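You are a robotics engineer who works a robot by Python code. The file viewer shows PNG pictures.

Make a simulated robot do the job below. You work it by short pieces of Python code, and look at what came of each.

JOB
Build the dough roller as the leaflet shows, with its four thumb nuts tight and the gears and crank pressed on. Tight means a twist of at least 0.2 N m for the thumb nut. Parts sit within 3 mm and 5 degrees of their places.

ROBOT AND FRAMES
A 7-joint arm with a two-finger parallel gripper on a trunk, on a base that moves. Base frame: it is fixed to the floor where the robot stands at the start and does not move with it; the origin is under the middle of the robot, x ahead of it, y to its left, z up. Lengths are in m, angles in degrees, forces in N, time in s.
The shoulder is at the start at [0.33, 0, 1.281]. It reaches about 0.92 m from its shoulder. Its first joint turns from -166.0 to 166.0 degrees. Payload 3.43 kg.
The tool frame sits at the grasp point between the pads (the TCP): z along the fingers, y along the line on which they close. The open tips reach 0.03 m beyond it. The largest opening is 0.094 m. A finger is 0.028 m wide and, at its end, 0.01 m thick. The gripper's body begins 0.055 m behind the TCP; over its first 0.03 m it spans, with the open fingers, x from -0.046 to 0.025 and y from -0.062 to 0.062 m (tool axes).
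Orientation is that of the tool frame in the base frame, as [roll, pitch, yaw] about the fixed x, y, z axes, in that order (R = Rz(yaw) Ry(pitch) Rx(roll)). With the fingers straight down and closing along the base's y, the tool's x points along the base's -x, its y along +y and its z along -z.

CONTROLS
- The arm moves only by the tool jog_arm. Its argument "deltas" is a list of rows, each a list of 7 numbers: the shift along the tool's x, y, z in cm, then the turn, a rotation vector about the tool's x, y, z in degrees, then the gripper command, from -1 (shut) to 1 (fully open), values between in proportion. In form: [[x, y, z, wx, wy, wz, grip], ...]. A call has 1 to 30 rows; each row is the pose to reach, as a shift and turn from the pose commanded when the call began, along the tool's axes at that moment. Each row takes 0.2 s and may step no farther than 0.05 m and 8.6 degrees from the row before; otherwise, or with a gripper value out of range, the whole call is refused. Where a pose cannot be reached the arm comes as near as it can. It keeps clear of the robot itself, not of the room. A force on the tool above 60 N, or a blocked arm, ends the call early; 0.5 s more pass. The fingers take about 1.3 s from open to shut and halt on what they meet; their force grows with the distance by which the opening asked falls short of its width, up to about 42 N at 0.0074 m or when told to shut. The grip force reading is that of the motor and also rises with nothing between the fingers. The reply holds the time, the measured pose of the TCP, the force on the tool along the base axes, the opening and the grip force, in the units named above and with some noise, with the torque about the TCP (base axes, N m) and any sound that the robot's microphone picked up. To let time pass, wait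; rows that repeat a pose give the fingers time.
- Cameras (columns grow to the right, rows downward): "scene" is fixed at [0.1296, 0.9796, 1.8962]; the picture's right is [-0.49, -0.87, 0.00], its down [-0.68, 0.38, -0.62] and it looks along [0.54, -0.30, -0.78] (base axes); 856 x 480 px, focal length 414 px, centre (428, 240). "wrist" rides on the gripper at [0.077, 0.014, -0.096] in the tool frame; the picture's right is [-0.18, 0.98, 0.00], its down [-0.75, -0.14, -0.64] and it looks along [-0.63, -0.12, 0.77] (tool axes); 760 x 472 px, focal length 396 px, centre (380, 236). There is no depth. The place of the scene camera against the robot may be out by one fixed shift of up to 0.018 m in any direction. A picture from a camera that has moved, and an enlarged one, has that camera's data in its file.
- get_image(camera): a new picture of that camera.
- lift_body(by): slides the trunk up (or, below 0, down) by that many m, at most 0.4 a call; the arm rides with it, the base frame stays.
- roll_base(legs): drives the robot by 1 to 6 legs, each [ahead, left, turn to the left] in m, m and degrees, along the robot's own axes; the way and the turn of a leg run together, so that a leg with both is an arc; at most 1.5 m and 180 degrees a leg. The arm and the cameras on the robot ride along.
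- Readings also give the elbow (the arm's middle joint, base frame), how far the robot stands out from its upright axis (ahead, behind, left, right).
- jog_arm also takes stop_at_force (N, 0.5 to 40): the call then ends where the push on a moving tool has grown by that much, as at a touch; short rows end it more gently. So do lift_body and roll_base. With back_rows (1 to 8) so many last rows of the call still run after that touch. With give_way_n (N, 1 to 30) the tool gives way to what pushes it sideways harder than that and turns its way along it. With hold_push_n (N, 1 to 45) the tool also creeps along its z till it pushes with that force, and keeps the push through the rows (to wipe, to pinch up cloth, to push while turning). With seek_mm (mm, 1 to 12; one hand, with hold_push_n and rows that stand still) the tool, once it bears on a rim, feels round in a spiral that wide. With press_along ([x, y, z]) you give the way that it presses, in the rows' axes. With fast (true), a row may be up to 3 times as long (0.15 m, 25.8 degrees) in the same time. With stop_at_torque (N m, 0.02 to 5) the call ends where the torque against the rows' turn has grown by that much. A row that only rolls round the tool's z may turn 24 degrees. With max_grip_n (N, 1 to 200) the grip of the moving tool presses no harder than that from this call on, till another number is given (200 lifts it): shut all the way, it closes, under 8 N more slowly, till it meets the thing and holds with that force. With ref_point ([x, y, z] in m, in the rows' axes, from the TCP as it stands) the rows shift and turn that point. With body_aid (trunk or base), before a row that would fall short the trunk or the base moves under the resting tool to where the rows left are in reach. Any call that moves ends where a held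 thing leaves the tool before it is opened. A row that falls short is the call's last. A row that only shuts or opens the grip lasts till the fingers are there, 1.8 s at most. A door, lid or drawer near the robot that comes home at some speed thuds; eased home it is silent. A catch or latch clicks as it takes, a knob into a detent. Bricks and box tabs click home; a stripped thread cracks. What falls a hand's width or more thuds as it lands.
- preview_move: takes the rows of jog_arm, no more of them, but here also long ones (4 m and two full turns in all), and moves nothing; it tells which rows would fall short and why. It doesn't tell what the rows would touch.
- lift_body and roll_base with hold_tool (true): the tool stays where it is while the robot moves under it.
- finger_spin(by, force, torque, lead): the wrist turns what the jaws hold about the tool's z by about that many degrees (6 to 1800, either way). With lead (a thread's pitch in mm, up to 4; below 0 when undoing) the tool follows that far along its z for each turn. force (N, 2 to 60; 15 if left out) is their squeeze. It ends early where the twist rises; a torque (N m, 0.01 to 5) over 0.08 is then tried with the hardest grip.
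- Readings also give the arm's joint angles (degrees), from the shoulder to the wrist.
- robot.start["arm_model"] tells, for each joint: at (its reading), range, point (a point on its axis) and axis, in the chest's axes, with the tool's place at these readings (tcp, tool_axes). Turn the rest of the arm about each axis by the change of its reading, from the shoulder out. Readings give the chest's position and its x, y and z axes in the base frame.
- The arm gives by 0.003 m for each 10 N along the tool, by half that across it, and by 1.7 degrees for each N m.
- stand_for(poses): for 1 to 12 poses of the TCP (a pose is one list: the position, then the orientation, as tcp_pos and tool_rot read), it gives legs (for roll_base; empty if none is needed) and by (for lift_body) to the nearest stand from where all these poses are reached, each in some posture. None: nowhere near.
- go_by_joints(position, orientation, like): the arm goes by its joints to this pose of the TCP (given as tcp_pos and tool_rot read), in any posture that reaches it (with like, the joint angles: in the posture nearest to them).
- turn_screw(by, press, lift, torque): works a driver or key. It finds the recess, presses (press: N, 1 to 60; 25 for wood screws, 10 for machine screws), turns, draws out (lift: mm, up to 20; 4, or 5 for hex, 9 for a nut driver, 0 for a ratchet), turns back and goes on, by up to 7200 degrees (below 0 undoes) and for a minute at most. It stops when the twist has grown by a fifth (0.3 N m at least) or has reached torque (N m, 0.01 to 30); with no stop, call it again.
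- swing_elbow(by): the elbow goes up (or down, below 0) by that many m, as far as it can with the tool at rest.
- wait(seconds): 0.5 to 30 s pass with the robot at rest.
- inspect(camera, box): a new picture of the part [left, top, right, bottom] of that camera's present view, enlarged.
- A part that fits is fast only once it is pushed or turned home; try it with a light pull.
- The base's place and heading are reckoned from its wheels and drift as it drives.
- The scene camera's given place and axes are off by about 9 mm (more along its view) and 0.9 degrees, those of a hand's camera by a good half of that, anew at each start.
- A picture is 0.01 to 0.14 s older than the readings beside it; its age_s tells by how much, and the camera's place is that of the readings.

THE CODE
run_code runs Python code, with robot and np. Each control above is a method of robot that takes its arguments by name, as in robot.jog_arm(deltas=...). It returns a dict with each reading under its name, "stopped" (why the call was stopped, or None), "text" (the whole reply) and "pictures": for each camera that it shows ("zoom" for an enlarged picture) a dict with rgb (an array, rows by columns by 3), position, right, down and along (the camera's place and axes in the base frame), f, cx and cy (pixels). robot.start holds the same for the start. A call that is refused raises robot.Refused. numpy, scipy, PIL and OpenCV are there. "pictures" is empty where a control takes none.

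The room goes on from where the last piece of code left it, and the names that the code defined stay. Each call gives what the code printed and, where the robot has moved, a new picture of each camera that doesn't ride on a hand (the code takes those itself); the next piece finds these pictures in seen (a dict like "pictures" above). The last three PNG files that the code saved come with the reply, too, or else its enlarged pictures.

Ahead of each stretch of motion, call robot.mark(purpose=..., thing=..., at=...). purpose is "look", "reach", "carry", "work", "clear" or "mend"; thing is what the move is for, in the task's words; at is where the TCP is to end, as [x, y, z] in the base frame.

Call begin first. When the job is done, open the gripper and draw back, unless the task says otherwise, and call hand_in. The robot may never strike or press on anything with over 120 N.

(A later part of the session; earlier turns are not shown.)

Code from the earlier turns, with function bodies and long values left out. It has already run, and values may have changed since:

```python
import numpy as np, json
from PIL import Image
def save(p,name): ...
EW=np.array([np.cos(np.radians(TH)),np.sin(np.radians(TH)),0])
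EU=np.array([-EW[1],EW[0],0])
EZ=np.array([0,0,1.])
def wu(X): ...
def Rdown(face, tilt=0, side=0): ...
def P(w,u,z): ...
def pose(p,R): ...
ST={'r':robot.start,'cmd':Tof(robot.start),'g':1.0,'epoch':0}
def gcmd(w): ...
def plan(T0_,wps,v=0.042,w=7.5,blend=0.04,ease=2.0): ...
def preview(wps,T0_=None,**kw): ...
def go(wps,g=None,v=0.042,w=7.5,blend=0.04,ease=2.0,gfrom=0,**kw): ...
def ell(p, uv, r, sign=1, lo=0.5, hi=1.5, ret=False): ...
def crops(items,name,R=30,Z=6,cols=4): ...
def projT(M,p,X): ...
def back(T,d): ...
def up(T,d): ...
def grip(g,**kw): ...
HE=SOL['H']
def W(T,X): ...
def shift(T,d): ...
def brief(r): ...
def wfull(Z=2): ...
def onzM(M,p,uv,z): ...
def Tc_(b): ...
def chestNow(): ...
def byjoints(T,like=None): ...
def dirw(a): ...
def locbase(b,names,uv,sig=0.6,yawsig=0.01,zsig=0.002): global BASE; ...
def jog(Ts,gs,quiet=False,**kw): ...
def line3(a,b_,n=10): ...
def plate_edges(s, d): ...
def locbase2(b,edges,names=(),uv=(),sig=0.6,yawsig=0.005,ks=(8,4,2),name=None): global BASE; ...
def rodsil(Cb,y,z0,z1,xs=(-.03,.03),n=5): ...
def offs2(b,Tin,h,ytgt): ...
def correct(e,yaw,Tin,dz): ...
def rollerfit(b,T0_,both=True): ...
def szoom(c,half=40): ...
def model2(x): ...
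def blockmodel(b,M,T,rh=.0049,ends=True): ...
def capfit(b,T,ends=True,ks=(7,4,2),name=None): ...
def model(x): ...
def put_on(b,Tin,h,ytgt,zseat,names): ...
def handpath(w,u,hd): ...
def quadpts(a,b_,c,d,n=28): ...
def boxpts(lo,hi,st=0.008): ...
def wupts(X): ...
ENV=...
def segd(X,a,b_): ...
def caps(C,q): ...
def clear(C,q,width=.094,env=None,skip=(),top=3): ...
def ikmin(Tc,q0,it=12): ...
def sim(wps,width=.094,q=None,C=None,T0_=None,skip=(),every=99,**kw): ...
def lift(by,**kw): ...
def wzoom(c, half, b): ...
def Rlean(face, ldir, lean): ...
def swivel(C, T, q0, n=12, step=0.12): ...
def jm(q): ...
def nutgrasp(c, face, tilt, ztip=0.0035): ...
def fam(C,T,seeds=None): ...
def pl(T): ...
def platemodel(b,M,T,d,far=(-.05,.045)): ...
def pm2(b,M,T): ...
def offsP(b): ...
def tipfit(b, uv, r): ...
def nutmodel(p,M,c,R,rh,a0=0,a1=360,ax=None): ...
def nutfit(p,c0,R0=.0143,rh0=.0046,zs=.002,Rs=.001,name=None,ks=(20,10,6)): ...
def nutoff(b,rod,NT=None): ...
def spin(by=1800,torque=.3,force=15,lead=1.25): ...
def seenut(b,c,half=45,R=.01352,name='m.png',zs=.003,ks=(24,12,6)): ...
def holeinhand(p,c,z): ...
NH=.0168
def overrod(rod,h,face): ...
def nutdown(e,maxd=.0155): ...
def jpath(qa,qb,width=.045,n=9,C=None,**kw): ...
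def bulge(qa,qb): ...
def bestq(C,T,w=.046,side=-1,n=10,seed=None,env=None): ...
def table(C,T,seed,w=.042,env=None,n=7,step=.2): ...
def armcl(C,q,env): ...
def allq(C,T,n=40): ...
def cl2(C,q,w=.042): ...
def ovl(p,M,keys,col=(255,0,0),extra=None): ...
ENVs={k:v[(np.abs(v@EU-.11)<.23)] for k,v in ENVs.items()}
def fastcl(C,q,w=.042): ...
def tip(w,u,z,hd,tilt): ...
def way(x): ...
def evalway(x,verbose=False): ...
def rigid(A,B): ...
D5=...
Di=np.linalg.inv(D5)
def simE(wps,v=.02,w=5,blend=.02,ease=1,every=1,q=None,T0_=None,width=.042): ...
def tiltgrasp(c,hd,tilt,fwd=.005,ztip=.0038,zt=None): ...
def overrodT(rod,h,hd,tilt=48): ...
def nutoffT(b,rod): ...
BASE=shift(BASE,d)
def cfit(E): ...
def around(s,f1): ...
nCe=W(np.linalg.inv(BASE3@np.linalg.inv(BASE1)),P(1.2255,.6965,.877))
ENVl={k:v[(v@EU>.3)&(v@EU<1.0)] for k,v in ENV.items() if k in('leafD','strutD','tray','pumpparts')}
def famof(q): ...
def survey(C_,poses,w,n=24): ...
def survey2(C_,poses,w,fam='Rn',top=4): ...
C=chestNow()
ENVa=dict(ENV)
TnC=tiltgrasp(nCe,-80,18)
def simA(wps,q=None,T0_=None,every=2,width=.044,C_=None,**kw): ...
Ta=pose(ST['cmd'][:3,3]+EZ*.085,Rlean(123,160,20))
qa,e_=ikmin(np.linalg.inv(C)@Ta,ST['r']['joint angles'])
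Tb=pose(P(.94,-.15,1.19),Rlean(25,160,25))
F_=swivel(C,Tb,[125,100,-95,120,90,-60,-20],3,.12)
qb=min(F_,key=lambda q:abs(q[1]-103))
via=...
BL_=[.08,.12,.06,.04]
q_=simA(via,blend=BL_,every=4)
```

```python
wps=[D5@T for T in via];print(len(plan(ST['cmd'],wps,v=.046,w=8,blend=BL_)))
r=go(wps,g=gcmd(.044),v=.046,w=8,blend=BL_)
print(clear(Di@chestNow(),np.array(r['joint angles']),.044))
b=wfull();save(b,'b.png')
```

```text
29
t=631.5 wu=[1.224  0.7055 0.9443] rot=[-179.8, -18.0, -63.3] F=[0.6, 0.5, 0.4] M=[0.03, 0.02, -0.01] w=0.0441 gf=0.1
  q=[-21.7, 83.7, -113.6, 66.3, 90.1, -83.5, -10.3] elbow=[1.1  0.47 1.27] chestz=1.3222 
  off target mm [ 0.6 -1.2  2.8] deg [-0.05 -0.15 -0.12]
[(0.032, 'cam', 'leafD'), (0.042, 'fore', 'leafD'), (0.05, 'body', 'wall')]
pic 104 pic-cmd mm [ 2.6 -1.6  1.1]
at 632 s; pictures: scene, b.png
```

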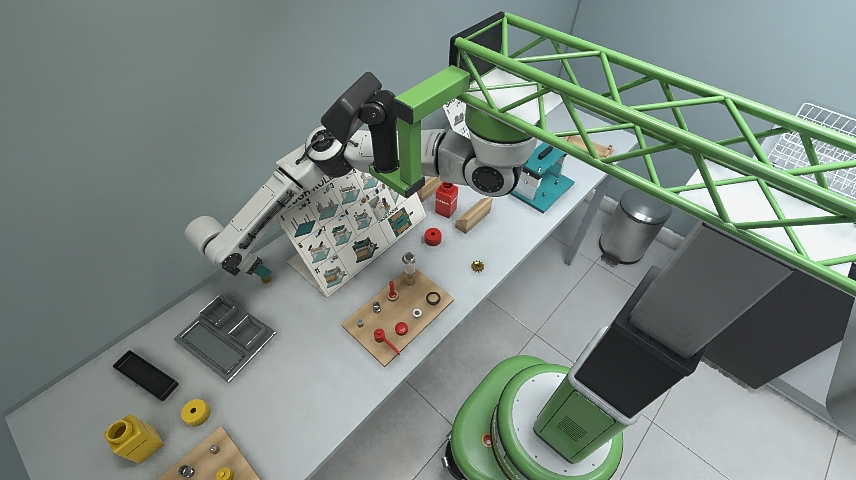

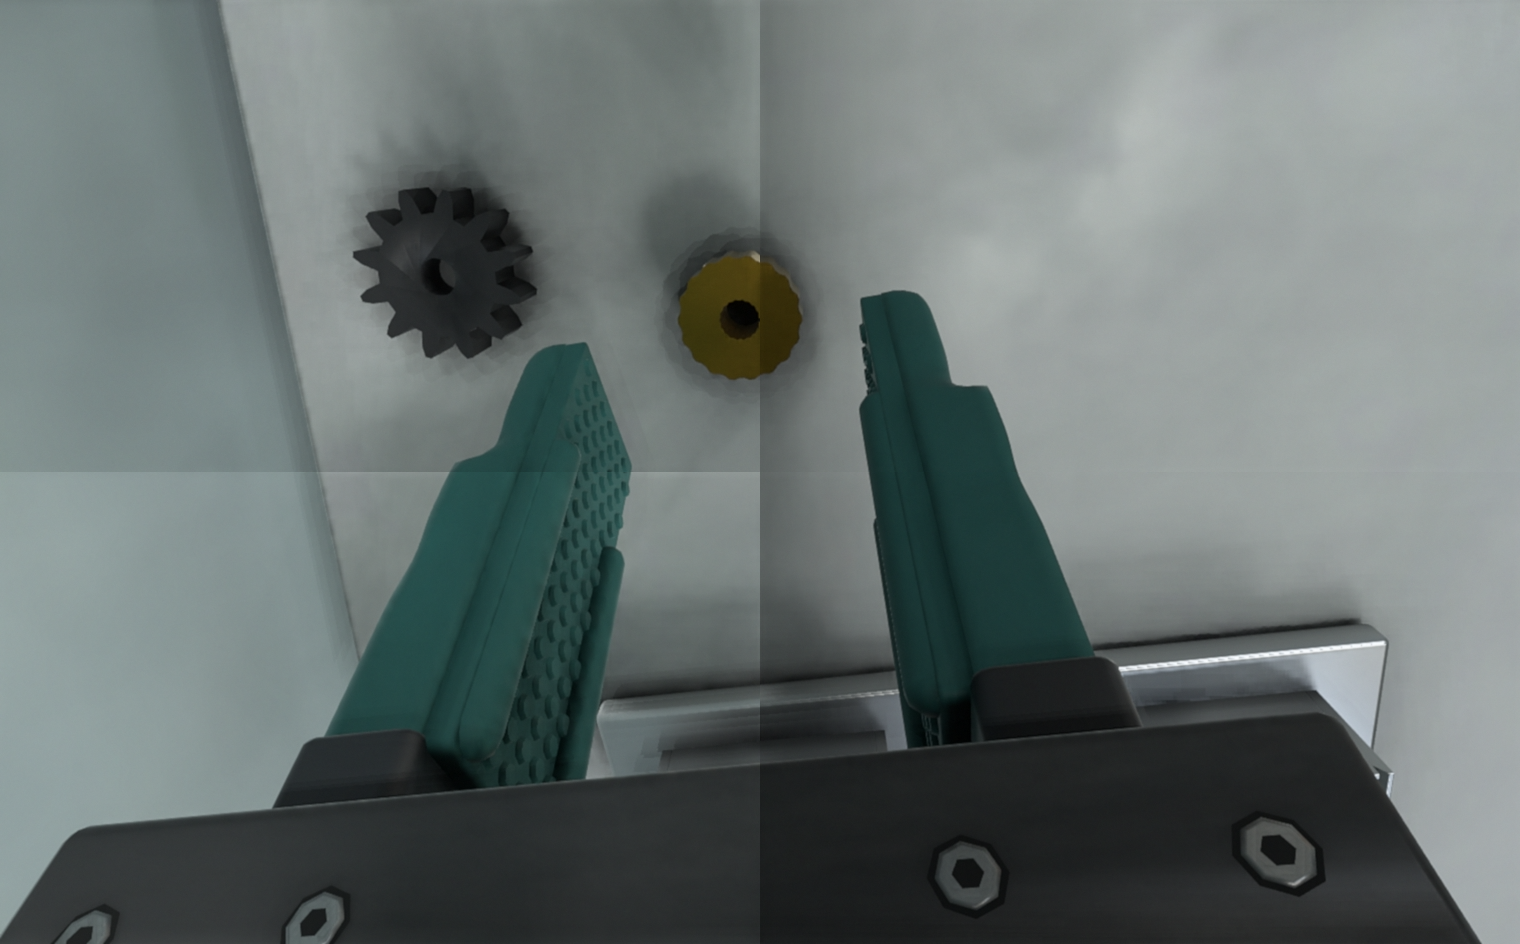

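```python
b104=b;M=Tc_(b)@HE
c=seenut(b,onzM(M,b,(740,319),.877),45);zK=wzoom((445,275),55,b)
for nm,q,z in[('wall',(222,10),.86),('wall',(355,650),.86),('tray',(603,702),.86),('tray',(1365,624),.86),('gear',(441,277),.872)]:
    X=onzM(M,b,q,z);print(nm,wu(X).round(4),'e1',wu(W(Di,X)).round(4))
X=np.array([wu(x) for x in ENV['tray']]);print(X[X[:,1]<.83].min(0),X[(X[:,1]<.83)].max(0),X[X[:,2]>.89].min(0))
Tg=tiltgrasp(c,-81,18,fwd=.003,ztip=.004)
r=robot.swing_elbow(by=.04);ST['r']=r;brief(r)
simA([Di@Tg],v=.02,every=9)
r=go([back(Tg,.02),Tg],v=.02,blend=.01,stop_at_force=8)
b=wfull();c=seenut(b,c,50);zK2=wzoom(projT(Tc_(b)@HE,b,onzM(M,b104,(441,277),.872)),70,b);b105=b;Image.fromarray(np.hstack([zK['rgb'],zK2['rgb']])).save('z.png')
```

```text
edgefit n 137 median |res| 0.8 >2px 4
nut [1.2268 0.6929 0.874 ] R [13.52  4.37] sd [0.04 0.13 0.57 0.01 0.03]
  in tool [-7.17 -2.07 68.84]
wall [1.338  0.6302 0.86  ] e1 [1.34   0.6378 0.86  ]
wall [1.3421 0.7932 0.86  ] e1 [1.3423 0.8009 0.86  ]
tray [1.2699 0.8088 0.86  ] e1 [1.2699 0.8156 0.86  ]
tray [1.0641 0.7749 0.86  ] e1 [1.0645 0.7794 0.86  ]
gear [1.2934 0.6843 0.872 ] e1 [1.2948 0.6914 0.872 ]
[1.09  0.785 0.86 ] [1.3    0.8263 0.908 ] [1.1   0.8   0.892]
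t=632.6 wu=[1.224  0.7056 0.9442] rot=[-179.8, -18.0, -63.4] F=[-0.9, -0.2, 0.5] M=[-0.01, -0.01, -0.06] w=0.0441 gf=0.1
  q=[-26.7, 91.3, -128.7, 65.7, 105.0, -73.5, -11.8] elbow=[1.09 0.5  1.31] chestz=1.3222 
[1.224 0.713 0.938] [ -27.   91. -129.   65.  105.  -73.  -12.]  [(0.033, 'cam', 'leafD'), (0.052, 'body', 'wall')]
[1.227 0.705 0.894] [ -28.   86. -130.   60.  103.  -71.  -13.]  [(0.031, 'body', 'tray'), (0.036, 'fore', 'leafD')]
worst 0.031
t=635.1 wu=[1.2273 0.6982 0.8952] rot=[-179.8, -18.0, -63.4] F=[-0.1, 0.7, 1.0] M=[0.02, 0.02, 0.01] w=0.0441 gf=0.2
  q=[-26.0, 82.5, -124.0, 59.6, 96.5, -74.4, -13.1] elbow=[1.09 0.49 1.26] chestz=1.3265 
  off target mm [ 0.4 -0.8  1.3] deg [-0.05 -0.15  0.12]
pic 105 pic-cmd mm [ 3.3 -1.6  1.2]
edgefit n 137 median |res| 0.92 >2px 8
nut [1.2258 0.693  0.8747] R [13.52  4.39] sd [0.03 0.12 0.34 0.01 0.03]
  in tool [-0.25  1.11 20.26]
at 635 s; pictures: scene, m.png, z.png
```

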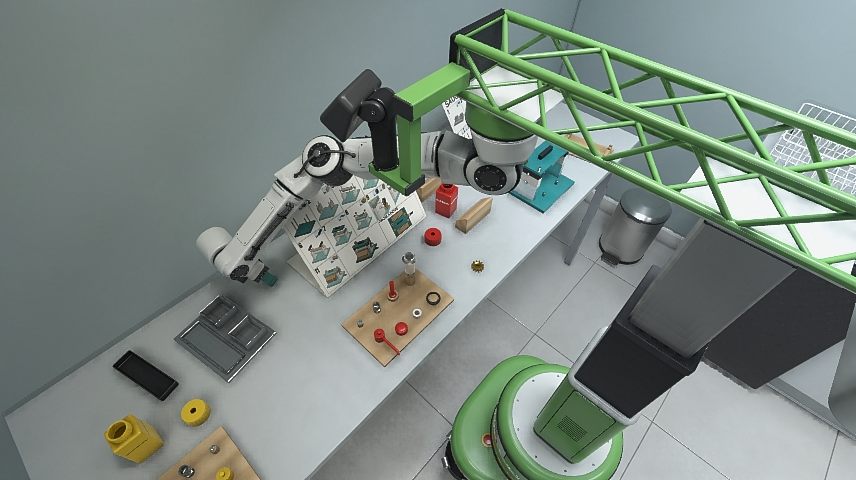

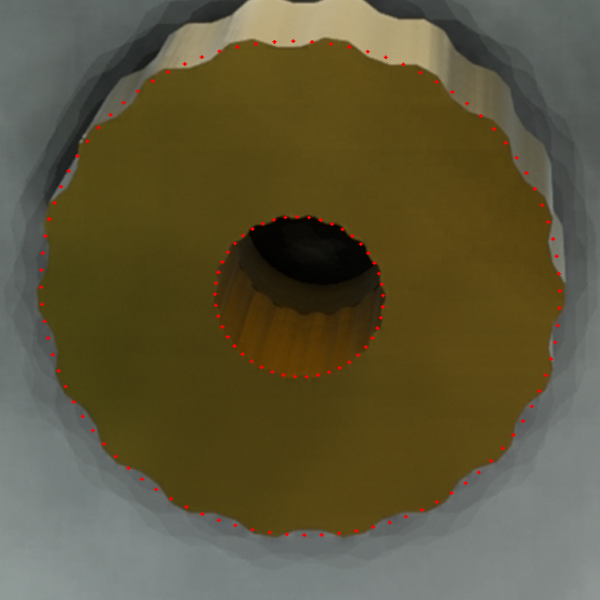

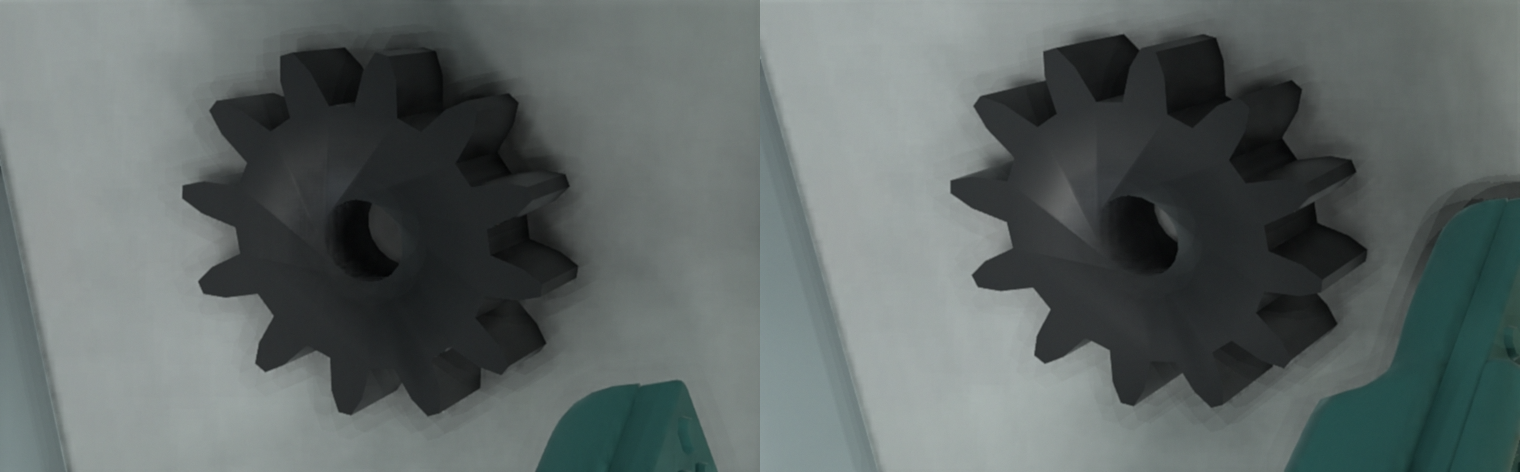

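```python
r=grip(-1)
b=wfull();M=Tc_(b)@HE;p=wzoom(projT(M,b,c),50,b)
NT=holeinhand(p,c,c[2]);print(NT*1000);Tin=pose(NT,Tc_(b)[:3,:3].T)
Tt=overrodT('FL',.024,25+180,18)
back_=[Di@back(ST['cmd'],.05),pose(P(1.19,.755,1.0),Rlean(95,100,18)),pose(P(1.07,.72,1.10),Rlean(50,60,10)),pose(P(1.08,.33,1.10),Rlean(12,0,20)),pose(P(1.03,.04,1.11),Rlean(20,-10,18)),Di@shift(up(Tt,.015),EW*.04),Di@Tt]
BB=[.02,.04,.06,.12,.08,.02]
simA(back_,blend=BB,every=3,width=.026,v=.046,w=8);preview([D5@T for T in back_],blend=BB,v=.046,w=8);print(len(plan(ST['cmd'],[D5@T for T in back_],v=.046,w=8,blend=BB)))
```

```text
t=636.1 wu=[1.2272 0.6978 0.8952] rot=[-179.8, -17.9, -63.6] F=[0.7, 0.0, 0.8] M=[0.03, -0.03, 0.02] w=0.0254 gf=42.4
  q=[-26.0, 82.5, -123.9, 59.6, 96.6, -74.5, -12.7] elbow=[1.09 0.49 1.26] chestz=1.3265 ['mean force: [-0.09, -0.01, 0.15]']
  off target mm [ 0.3 -1.2  1.3] deg [ 0.04 -0.1  -0.08]
pic 106 pic-cmd mm [ 2.2 -2.8  1.5]
edgefit n 46 median |res| 0.4 >2px 0
[-0.4301 -0.1384 20.213 ]
[1.226 0.709 0.905] [ -26.   83. -123.   60.   97.  -75.  -13.]  [(0.035, 'fore', 'leafD'), (0.038, 'body', 'tray')]
[1.18  0.749 1.006] [ -27.   94. -119.   71.  103.  -82.    3.]  [(0.057, 'cam', 'leafD'), (0.08, 'finger', 'tray')]
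[1.116 0.734 1.061] [ -20.  103. -115.   91.  110.  -78.   36.]  [(0.082, 'body', 'leafD'), (0.084, 'finger', 'leafD')]
[1.072 0.666 1.1  ] [  -8.  112. -111.  112.  115.  -68.   63.]  [(0.064, 'body', 'leafD'), (0.068, 'finger', 'leafD')]
[1.075 0.53  1.1  ] [  13.  117. -111.  130.  117.  -60.   68.]  [(0.044, 'body', 'leafD'), (0.065, 'finger', 'leafD')]
[1.077 0.394 1.1  ] [  36.  121. -112.  138.  119.  -56.   62.]  [(0.046, 'body', 'leafD'), (0.062, 'body', 'strutD')]
[1.067 0.259 1.103] [  58.  124. -113.  141.  119.  -57.   46.]  [(0.061, 'body', 'leafD'), (0.084, 'body', 'strutD')]
[1.06  0.214 1.104] [  66.  124. -113.  141.  118.  -59.   38.] 0.002 [(0.073, 'body', 'leafD'), (0.088, 'finger', 'ketchup')]
[1.045 0.125 1.107] [  79.  124. -114.  138.  117.  -62.   21.]  [(0.086, 'finger', 'ketchup'), (0.091, 'finger', 'ketchup')]
[0.99  0.003 1.104] [  94.  124. -118.  133.  110.  -64.   -0.] 0.002 [(0.108, 'finger', 'ketchup'), (0.115, 'finger', 'asm')]
[ 0.959 -0.029  1.1  ] [  99.  124. -120.  134.  104.  -64.   -4.] 0.003 [(0.08, 'finger', 'asm'), (0.101, 'finger', 'asm')]
[ 0.927 -0.061  1.096] [ 104.  124. -122.  134.   98.  -63.   -8.] 0.003 [(0.053, 'finger', 'asm'), (0.07, 'finger', 'asm')]
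[ 0.893 -0.09   1.09 ] [ 109.  124. -124.  134.   92.  -61.  -12.] 0.001 [(0.04, 'finger', 'asm'), (0.049, 'finger', 'asm')]
[ 0.851 -0.096  1.076] [ 114.  124. -128.  136.   86.  -59.  -13.]  [(0.035, 'finger', 'asm'), (0.044, 'finger', 'asm')]
worst 0.035
30 every row is in reach
30
at 636 s; pictures: scene, 871_zoom.png, 872_zoom.png, 873_zoom.png
```

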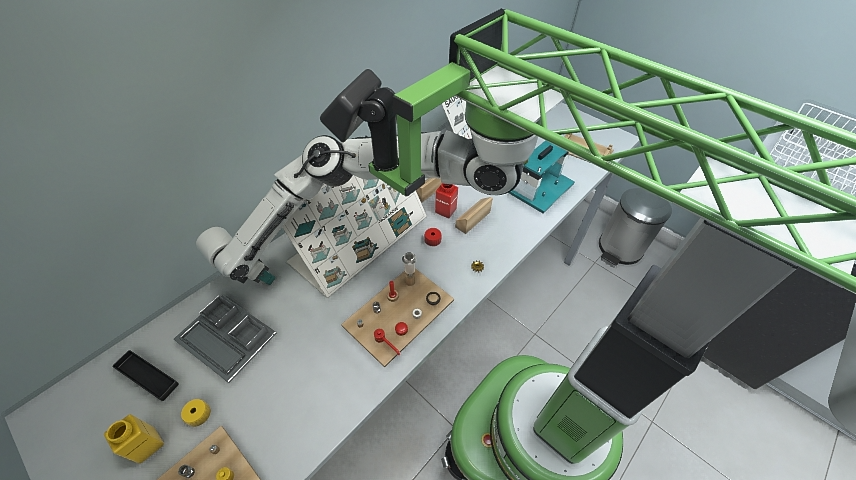

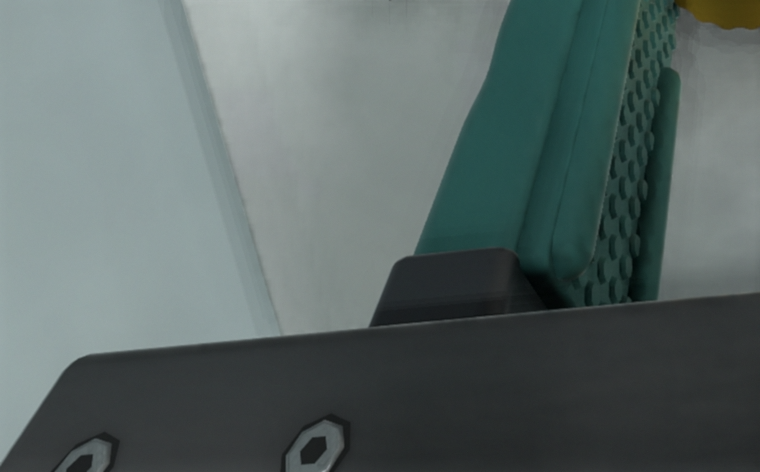

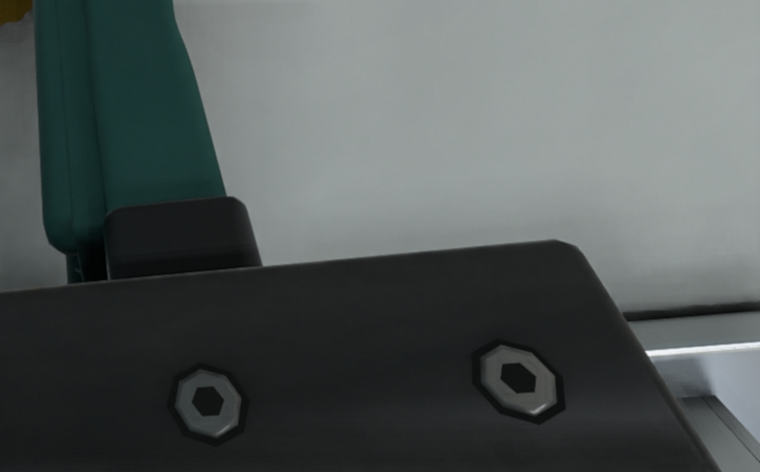

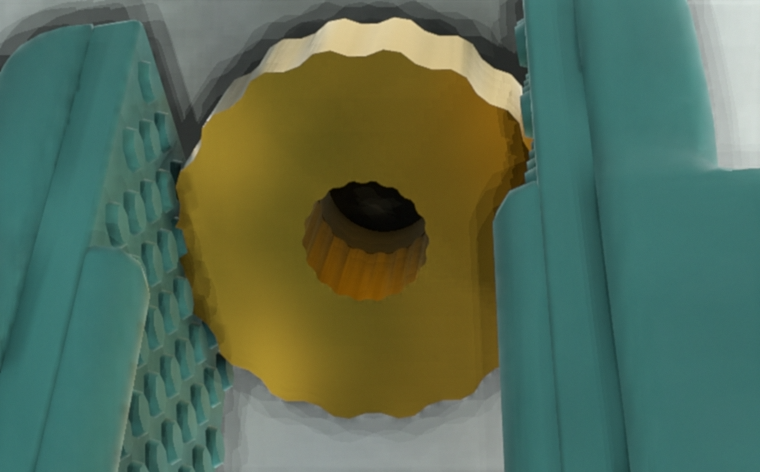

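```python
Th=shift(overrodT('FL',.014,205,18),dirw(25)*.016)
back_[-2:]=[Di@shift(up(Th,.02),dirw(25)*.04),Di@Th]
robot.mark(purpose='carry',thing='fourth thumb nut',at=[float(v) for v in overrodT('FL',-.012,205,18)[:3,3]])
r=go([D5@T for T in back_],blend=BB,v=.047,w=8)
b=wfull();save(b,'b.png')
```

```text
t=642.3 wu=[ 0.8557 -0.0922  1.0654] rot=[-179.9, -18.0, -137.4] F=[0.5, 1.2, -0.9] M=[-0.02, 0.05, 0.0] w=0.0254 gf=42.0
  q=[121.4, 106.7, -114.3, 135.0, 80.6, -78.7, -12.6] elbow=[ 0.61 -0.02  1.42] chestz=1.3261 
  off target mm [ 0.4 -0.3  0. ] deg [-0.08  0.07  0.09]
pic 107 pic-cmd mm [ 0.9 -2.2  0.1]
at 642 s; pictures: scene, b.png
```

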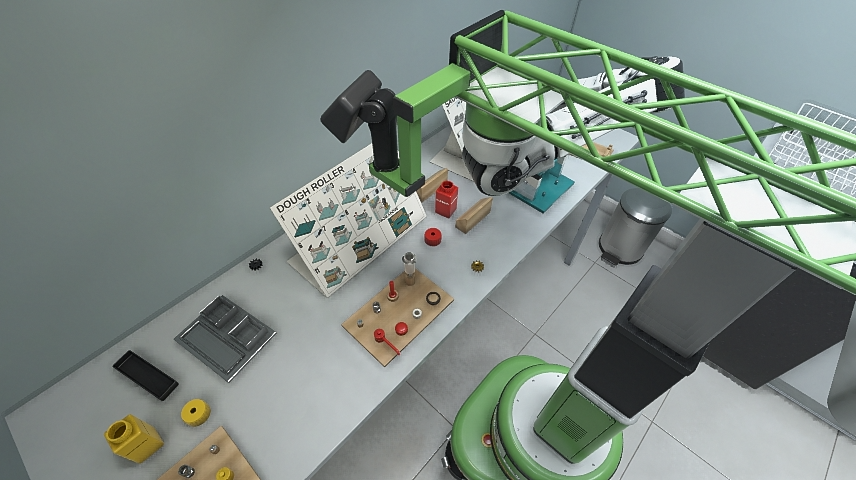

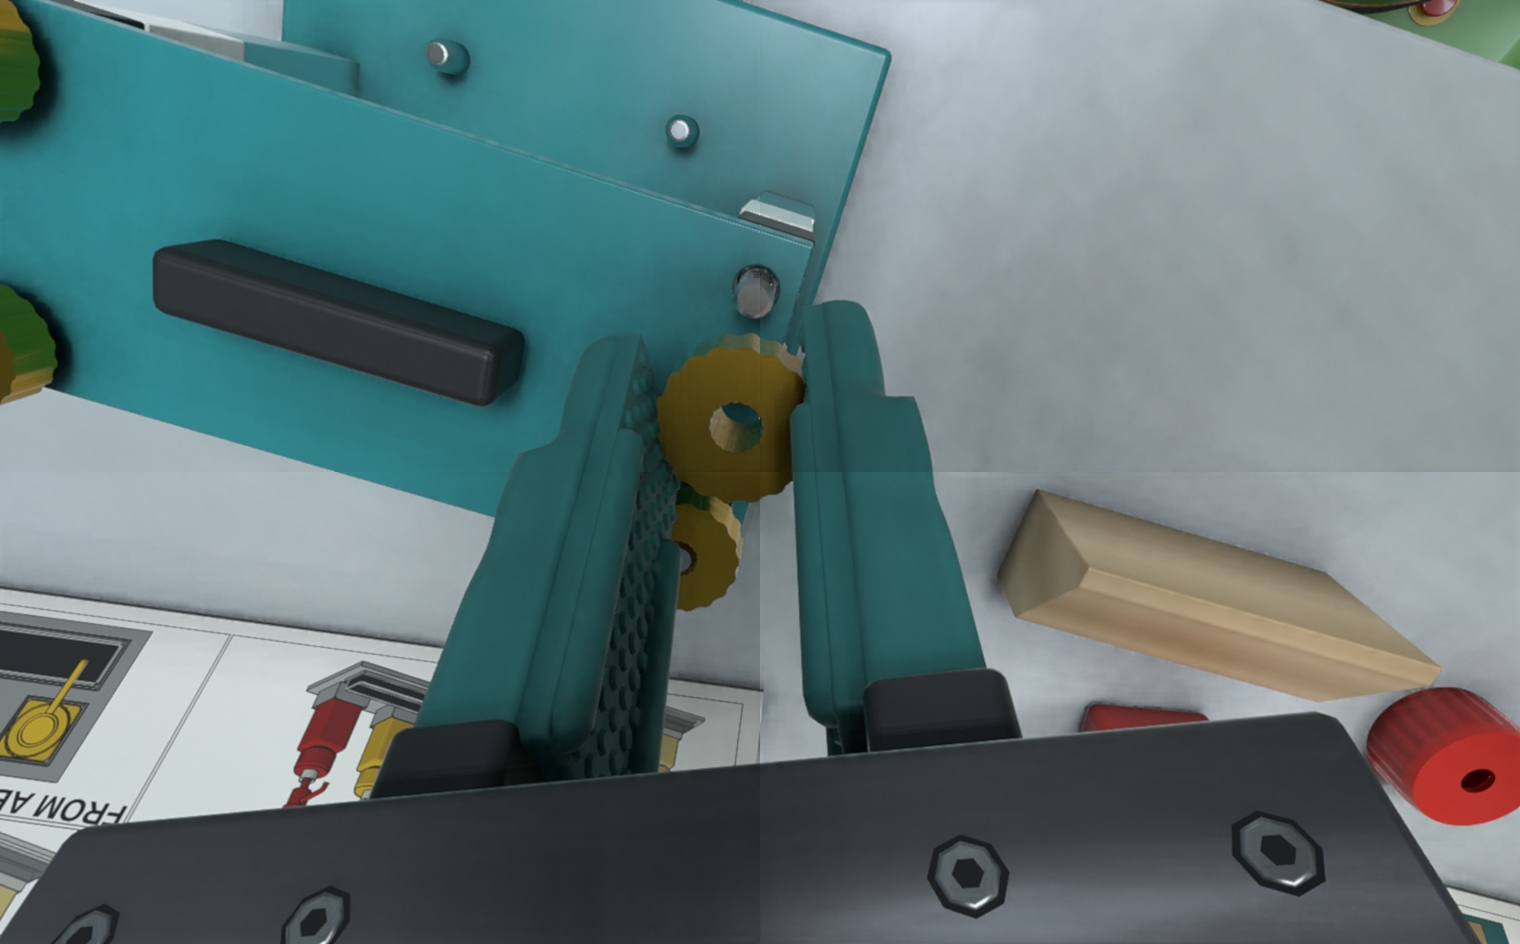

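```python
p=wzoom((755,296),22,b);save(p,'z.png')
uv=[(755,301),ell(b,(437,53),10,-1,lo=.6,hi=1.4),ell(b,(679,131),10,-1,lo=.6,hi=1.4)]
crops([(b,u) for u in uv],'c.png',R=30,Z=6);print(uv)
```

```text
[(755, 301), array([438.0277,  53.3126]), array([679.3515, 129.5939])]
at 642 s; pictures: z.png, c.png
```

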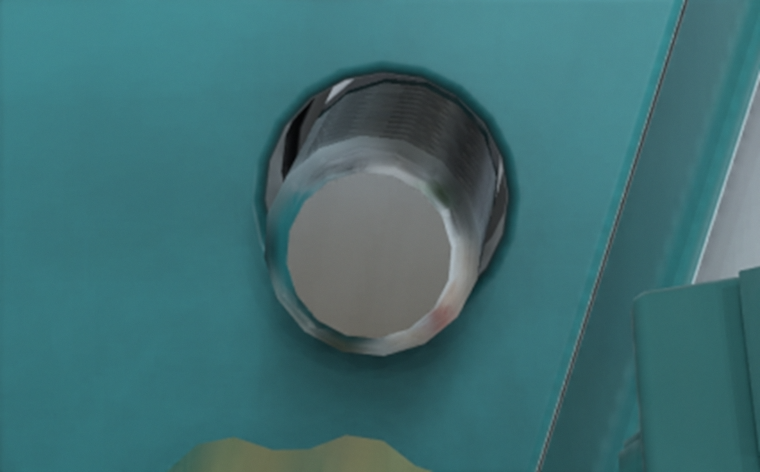

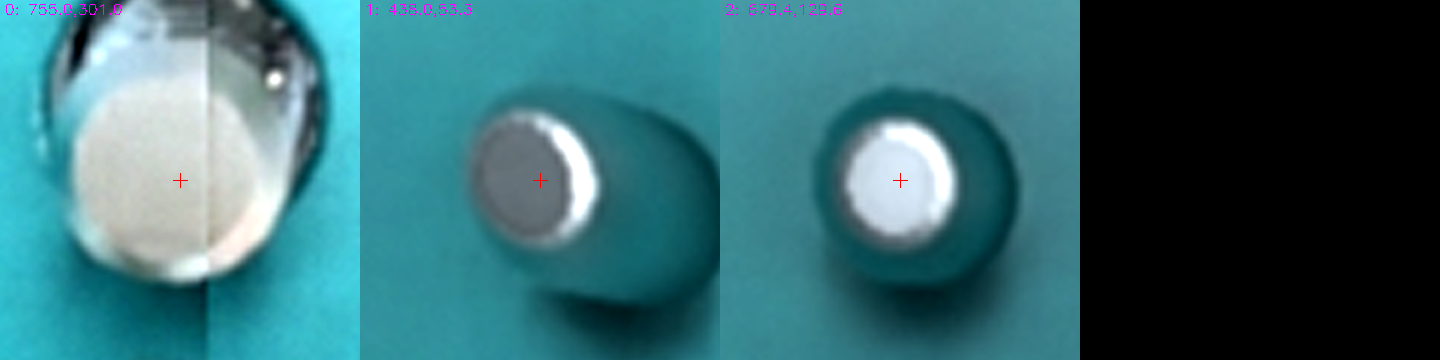

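```python
def z2b(p,b,q): 
    M=Tc_(b)@HE;return projT(M,b,onzM(M,p,q,M[2,3]-.2))
uv=[z2b(p,b,(369,253)),(435.4,53),(678.1,130.4)];print(uv)
locbase(b,['rodFL_t','pinFR','pinFL'],uv,sig=[.3,.8,.8],yawsig=.003)
e=nutoffT(b,'FL')
T2=shift(ST['cmd'],-e[0]*BASE[:3,0]-e[1]*BASE[:3,1]);z0=T2[2,3]
Ts=plan(ST['cmd'],[up(T2,-.003),up(T2,-(e[2]-.002))],v=.005,blend=.004,ease=1)
Ts+=[shift(up(T2,-e[2]-dd),.00035*(np.cos(j*1.3)*EW+np.sin(j*1.3)*EU)) for j,dd in enumerate(np.linspace(0,.003,7))]+[up(T2,-e[2]-dd) for dd in np.r_[.005,.007,.009,np.arange(.010,.0155,.001)]]
r=jog(Ts,[-1]*len(Ts),stop_at_force=5)
print('nut bottom below tip mm',round((z0-ST['cmd'][2,3]-e[2])*1000,1))
b=wfull();p=wzoom((738,420),30,b);save(p,'z.png')
```

```text
[array([752.531 , 298.7023]), (435.4, 53), (678.1, 130.4)]
res [-0.2  0.1  0.4 -0.   0.3 -0.5 -0.2  0.3  0.7  0.5  0.3  0.5] base moved mm [-1.08  3.43  1.4 ] yaw 0.09 -> [ 0.8628 -0.1773  0.8793] -0.95
nut bottom - rod tip mm [15.64  3.69 12.6 ] axis [-0.02 -0.18]
t=647.3 wu=[ 0.8396 -0.0953  1.039 ] rot=[179.9, -18.0, -137.5] F=[-1.0, 0.7, 0.6] M=[0.02, 0.03, -0.01] w=0.0254 gf=42.2
  q=[122.3, 104.0, -118.6, 134.1, 75.4, -77.3, -12.9] elbow=[ 0.6  -0.02  1.4 ] chestz=1.3275 ["stopped in row 22: the force on the tool changed by as much as was asked; the commanded pose now lies on the row's line, as far along as the tool got"]
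  off target mm [0.  0.  1.2] deg [ 0.06  0.2  -0.07]
nut bottom below tip mm 13.7
pic 108 pic-cmd mm [ 0.7  0.3 -0.1]
at 647 s; pictures: scene, z.png
```

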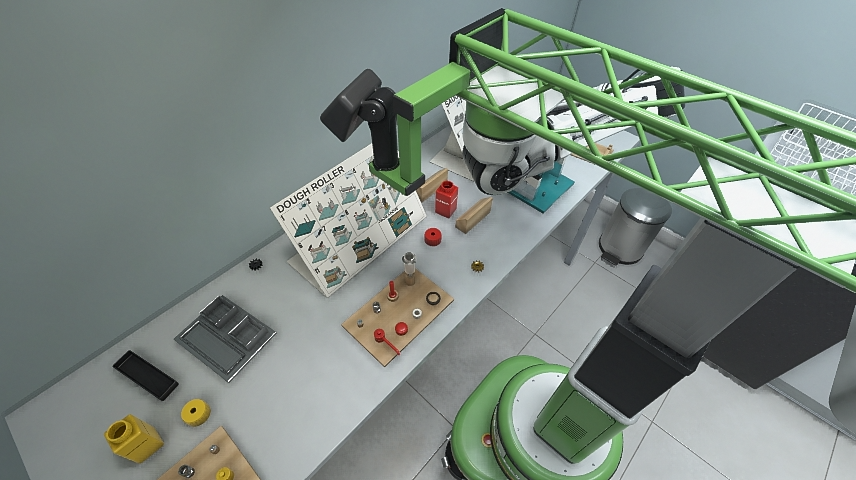

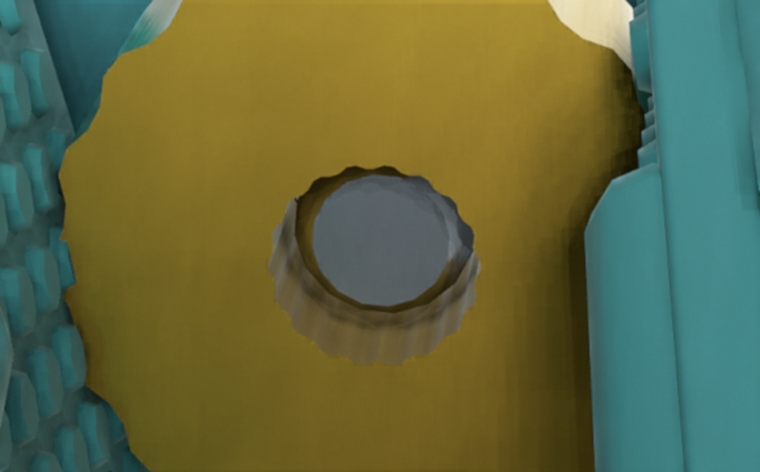

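```python
cn_=(ST['cmd']@Tin)[:3,3]
def around(s,f0,f1,t0,fw):
    tl=t0*(1-s);f=f0+(f1-f0)*s;R=Rdown(f,-tl);th=np.radians(tl)
    t_=cn_+EZ*(-NH+.0042+.014*np.sin(th)+.001*np.sin(np.pi*s))+dirw(f+180)*fw*(1-s)
    return pose(t_-R[:,2]*.03,R)
wps=[around(s,25,85,18,.003) for s in(.5,1)]
pr=preview(wps)
if 'every row' in pr['text']:
    robot.mark(purpose='reach',thing='fourth thumb nut',at=[float(v) for v in wps[-1][:3,3]])
    r=grip(gcmd(.040))
    r=go(wps,v=.02,w=8,blend=.01)
    b=wfull();c=seenut(b,cn_,50);ct=W(np.linalg.inv(Tc_(b)),c)
```

```text
11 every row is in reach
t=648.1 wu=[ 0.8397 -0.0955  1.0387] rot=[179.9, -18.0, -137.5] F=[0.0, -0.6, 0.2] M=[-0.03, -0.02, -0.02] w=0.0405 gf=0.1
  q=[122.3, 104.0, -118.7, 134.1, 75.4, -77.3, -12.9] elbow=[ 0.6  -0.02  1.4 ] chestz=1.3275 ['mean force: [-0.75, 0.03, 0.68]']
  off target mm [ 0.2 -0.2 -0.3] deg [ 0.06  0.2  -0.07]
t=650.6 wu=[ 0.8345 -0.0976  1.0362] rot=[-179.7, 0.2, -77.5] F=[0.5, 0.7, -0.5] M=[0.0, -0.01, -0.03] w=0.0405 gf=0.0
  q=[130.9, 106.2, -117.3, 132.2, 84.2, -58.8, -86.5] elbow=[0.55 0.01 1.42] chestz=1.3273 
  off target mm [-0.6 -0.5 -0.8] deg [ 0.14 -0.22 -0.02]
pic 109 pic-cmd mm [ 0.3 -0.4 -0.8]
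edgefit n 137 median |res| 0.58 >2px 18
nut [ 0.8346 -0.0973  1.0199] R [13.52  4.39] sd [0.03 0.19 0.25 0.01 0.03]
  in tool [ 0.52 -0.42 17.36]
at 651 s; pictures: scene, m.png
```

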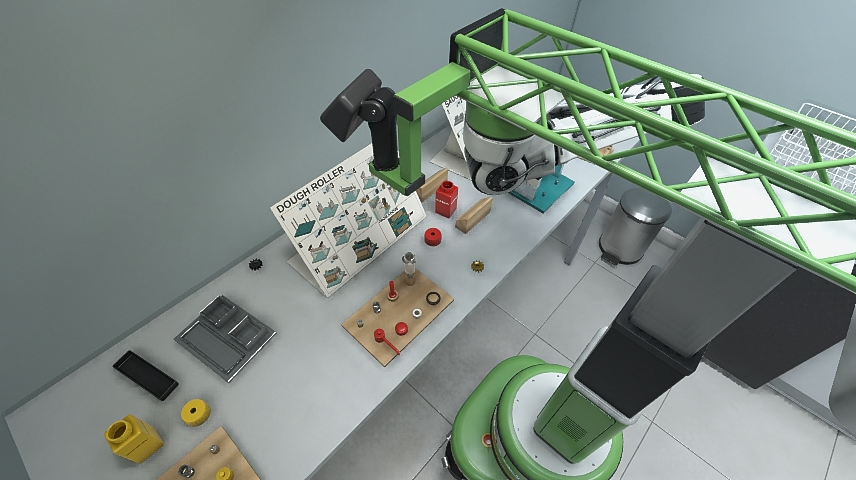

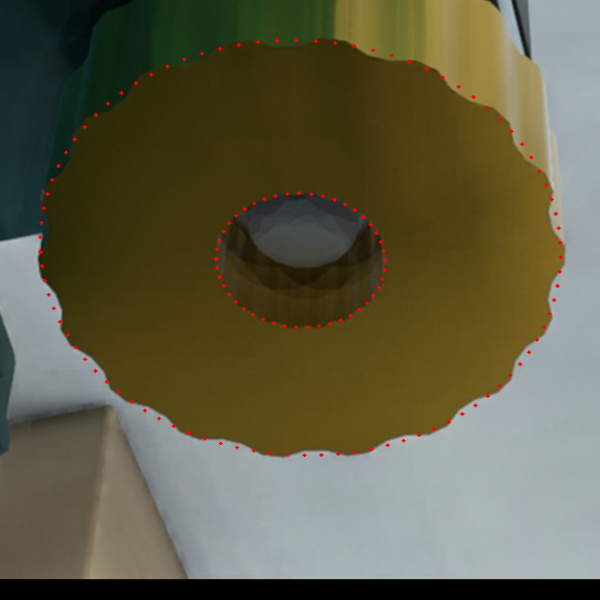

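```python
robot.mark(purpose='work',thing='fourth thumb nut',at=[float(v) for v in ST['cmd'][:3,3]-EZ*.0035])
r=spin(900,force=22)
if not r['stopped'] and r['elbow'][2]>1.15:
    r=spin(900,force=22)
b=wfull();save(b,'b.png')
```

```text
t=699.5 wu=[ 0.8353 -0.0976  1.0332] rot=[179.4, 0.6, 102.2] F=[0.2, -0.2, -0.9] M=[-0.01, -0.01, 0.04] w=0.0408 gf=0.0
  q=[139.4, 57.8, -88.4, 131.7, 65.1, -111.2, 81.8] elbow=[0.55 0.07 1.13] chestz=1.3261 ['mean force: [-0.31, 0.09, 0.2]', 'fingers rolled: 900.0', 'strokes: 6']
sank mm 3.0 facing -95.3
pic 110 pic-cmd mm [-0.6 -0.7  0.4]
at 700 s; pictures: scene, b.png
```

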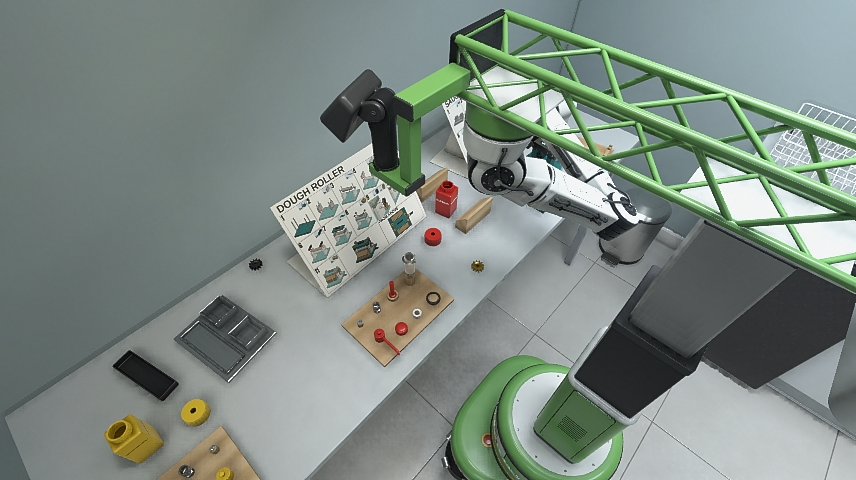

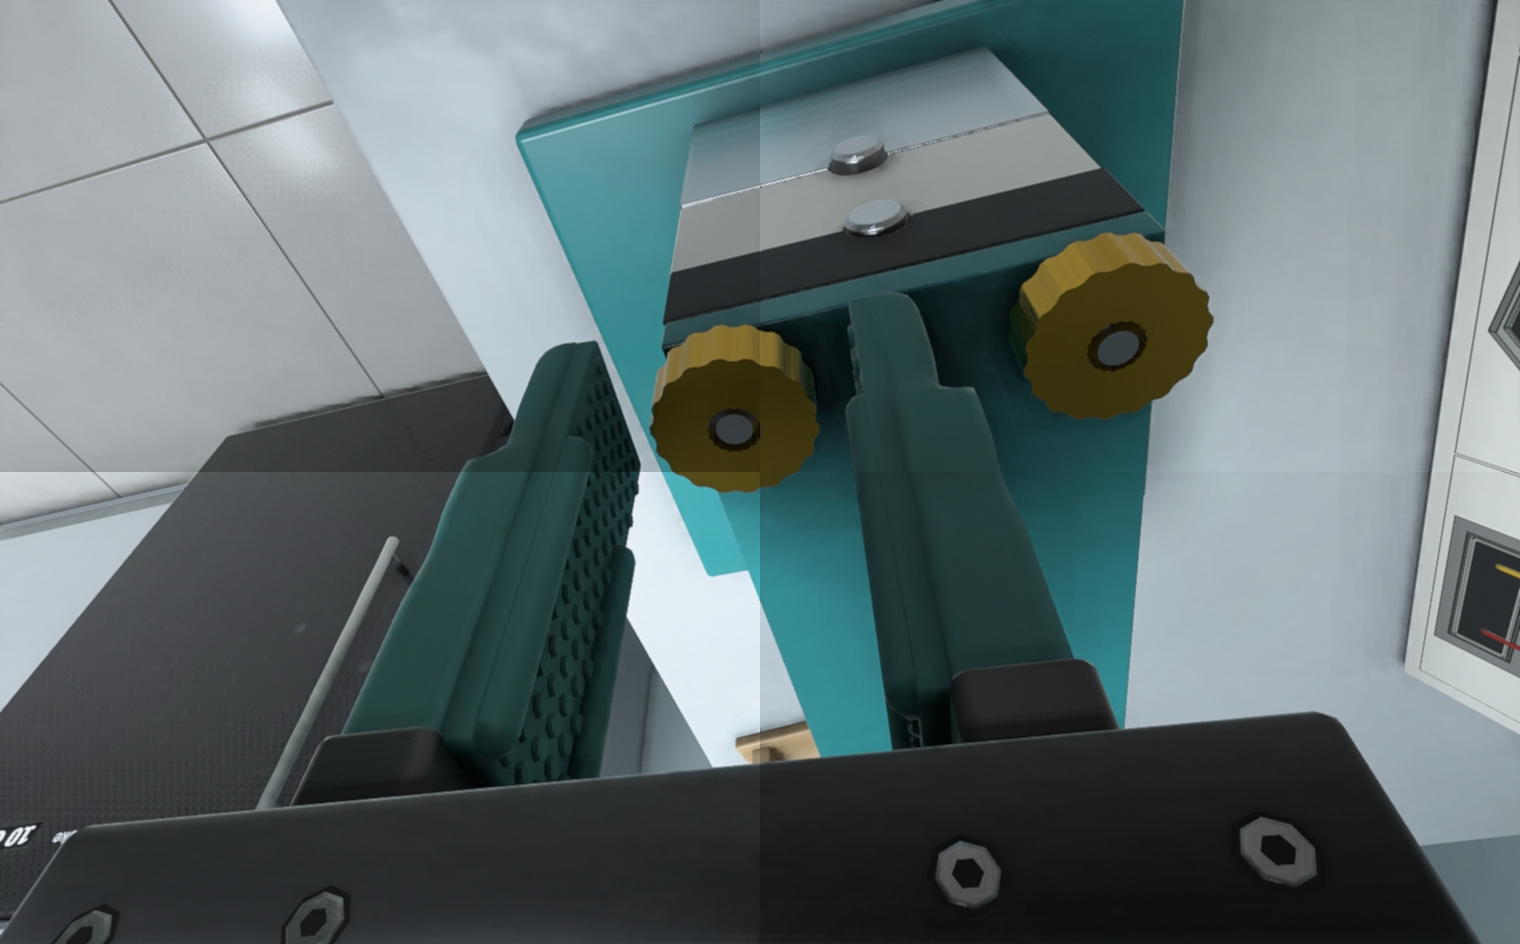

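```python
r=robot.swing_elbow(by=.27);ST['r']=r;brief(r)
r=spin(900,force=22)
b=wfull();save(b,'b.png')
```

```text
t=701.7 wu=[ 0.8346 -0.0973  1.0336] rot=[179.5, 0.6, 102.2] F=[-0.4, 0.8, 0.7] M=[0.0, 0.02, 0.0] w=0.0408 gf=0.0
  q=[132.2, 103.9, -116.0, 132.7, 82.0, -61.2, 94.4] elbow=[0.55 0.01 1.4 ] chestz=1.3239 
t=729.7 wu=[ 0.8348 -0.0989  1.0311] rot=[179.7, 0.2, 56.8] F=[0.4, 0.4, -0.6] M=[0.02, 0.0, 0.01] w=0.0398 gf=0.1
  q=[137.0, 88.6, -105.9, 132.3, 77.8, -79.2, 136.9] elbow=[0.52 0.03 1.31] chestz=1.3239 ['mean force: [-0.06, 0.13, 0.38]', 'fingers rolled: 235.0', 'strokes: 3', 'stopped: the twist at the wrist rose to the torque asked for']
sank mm 2.5 facing -140.7
pic 111 pic-cmd mm [0.8 1.  1.4]
at 730 s; pictures: scene, b.png
```

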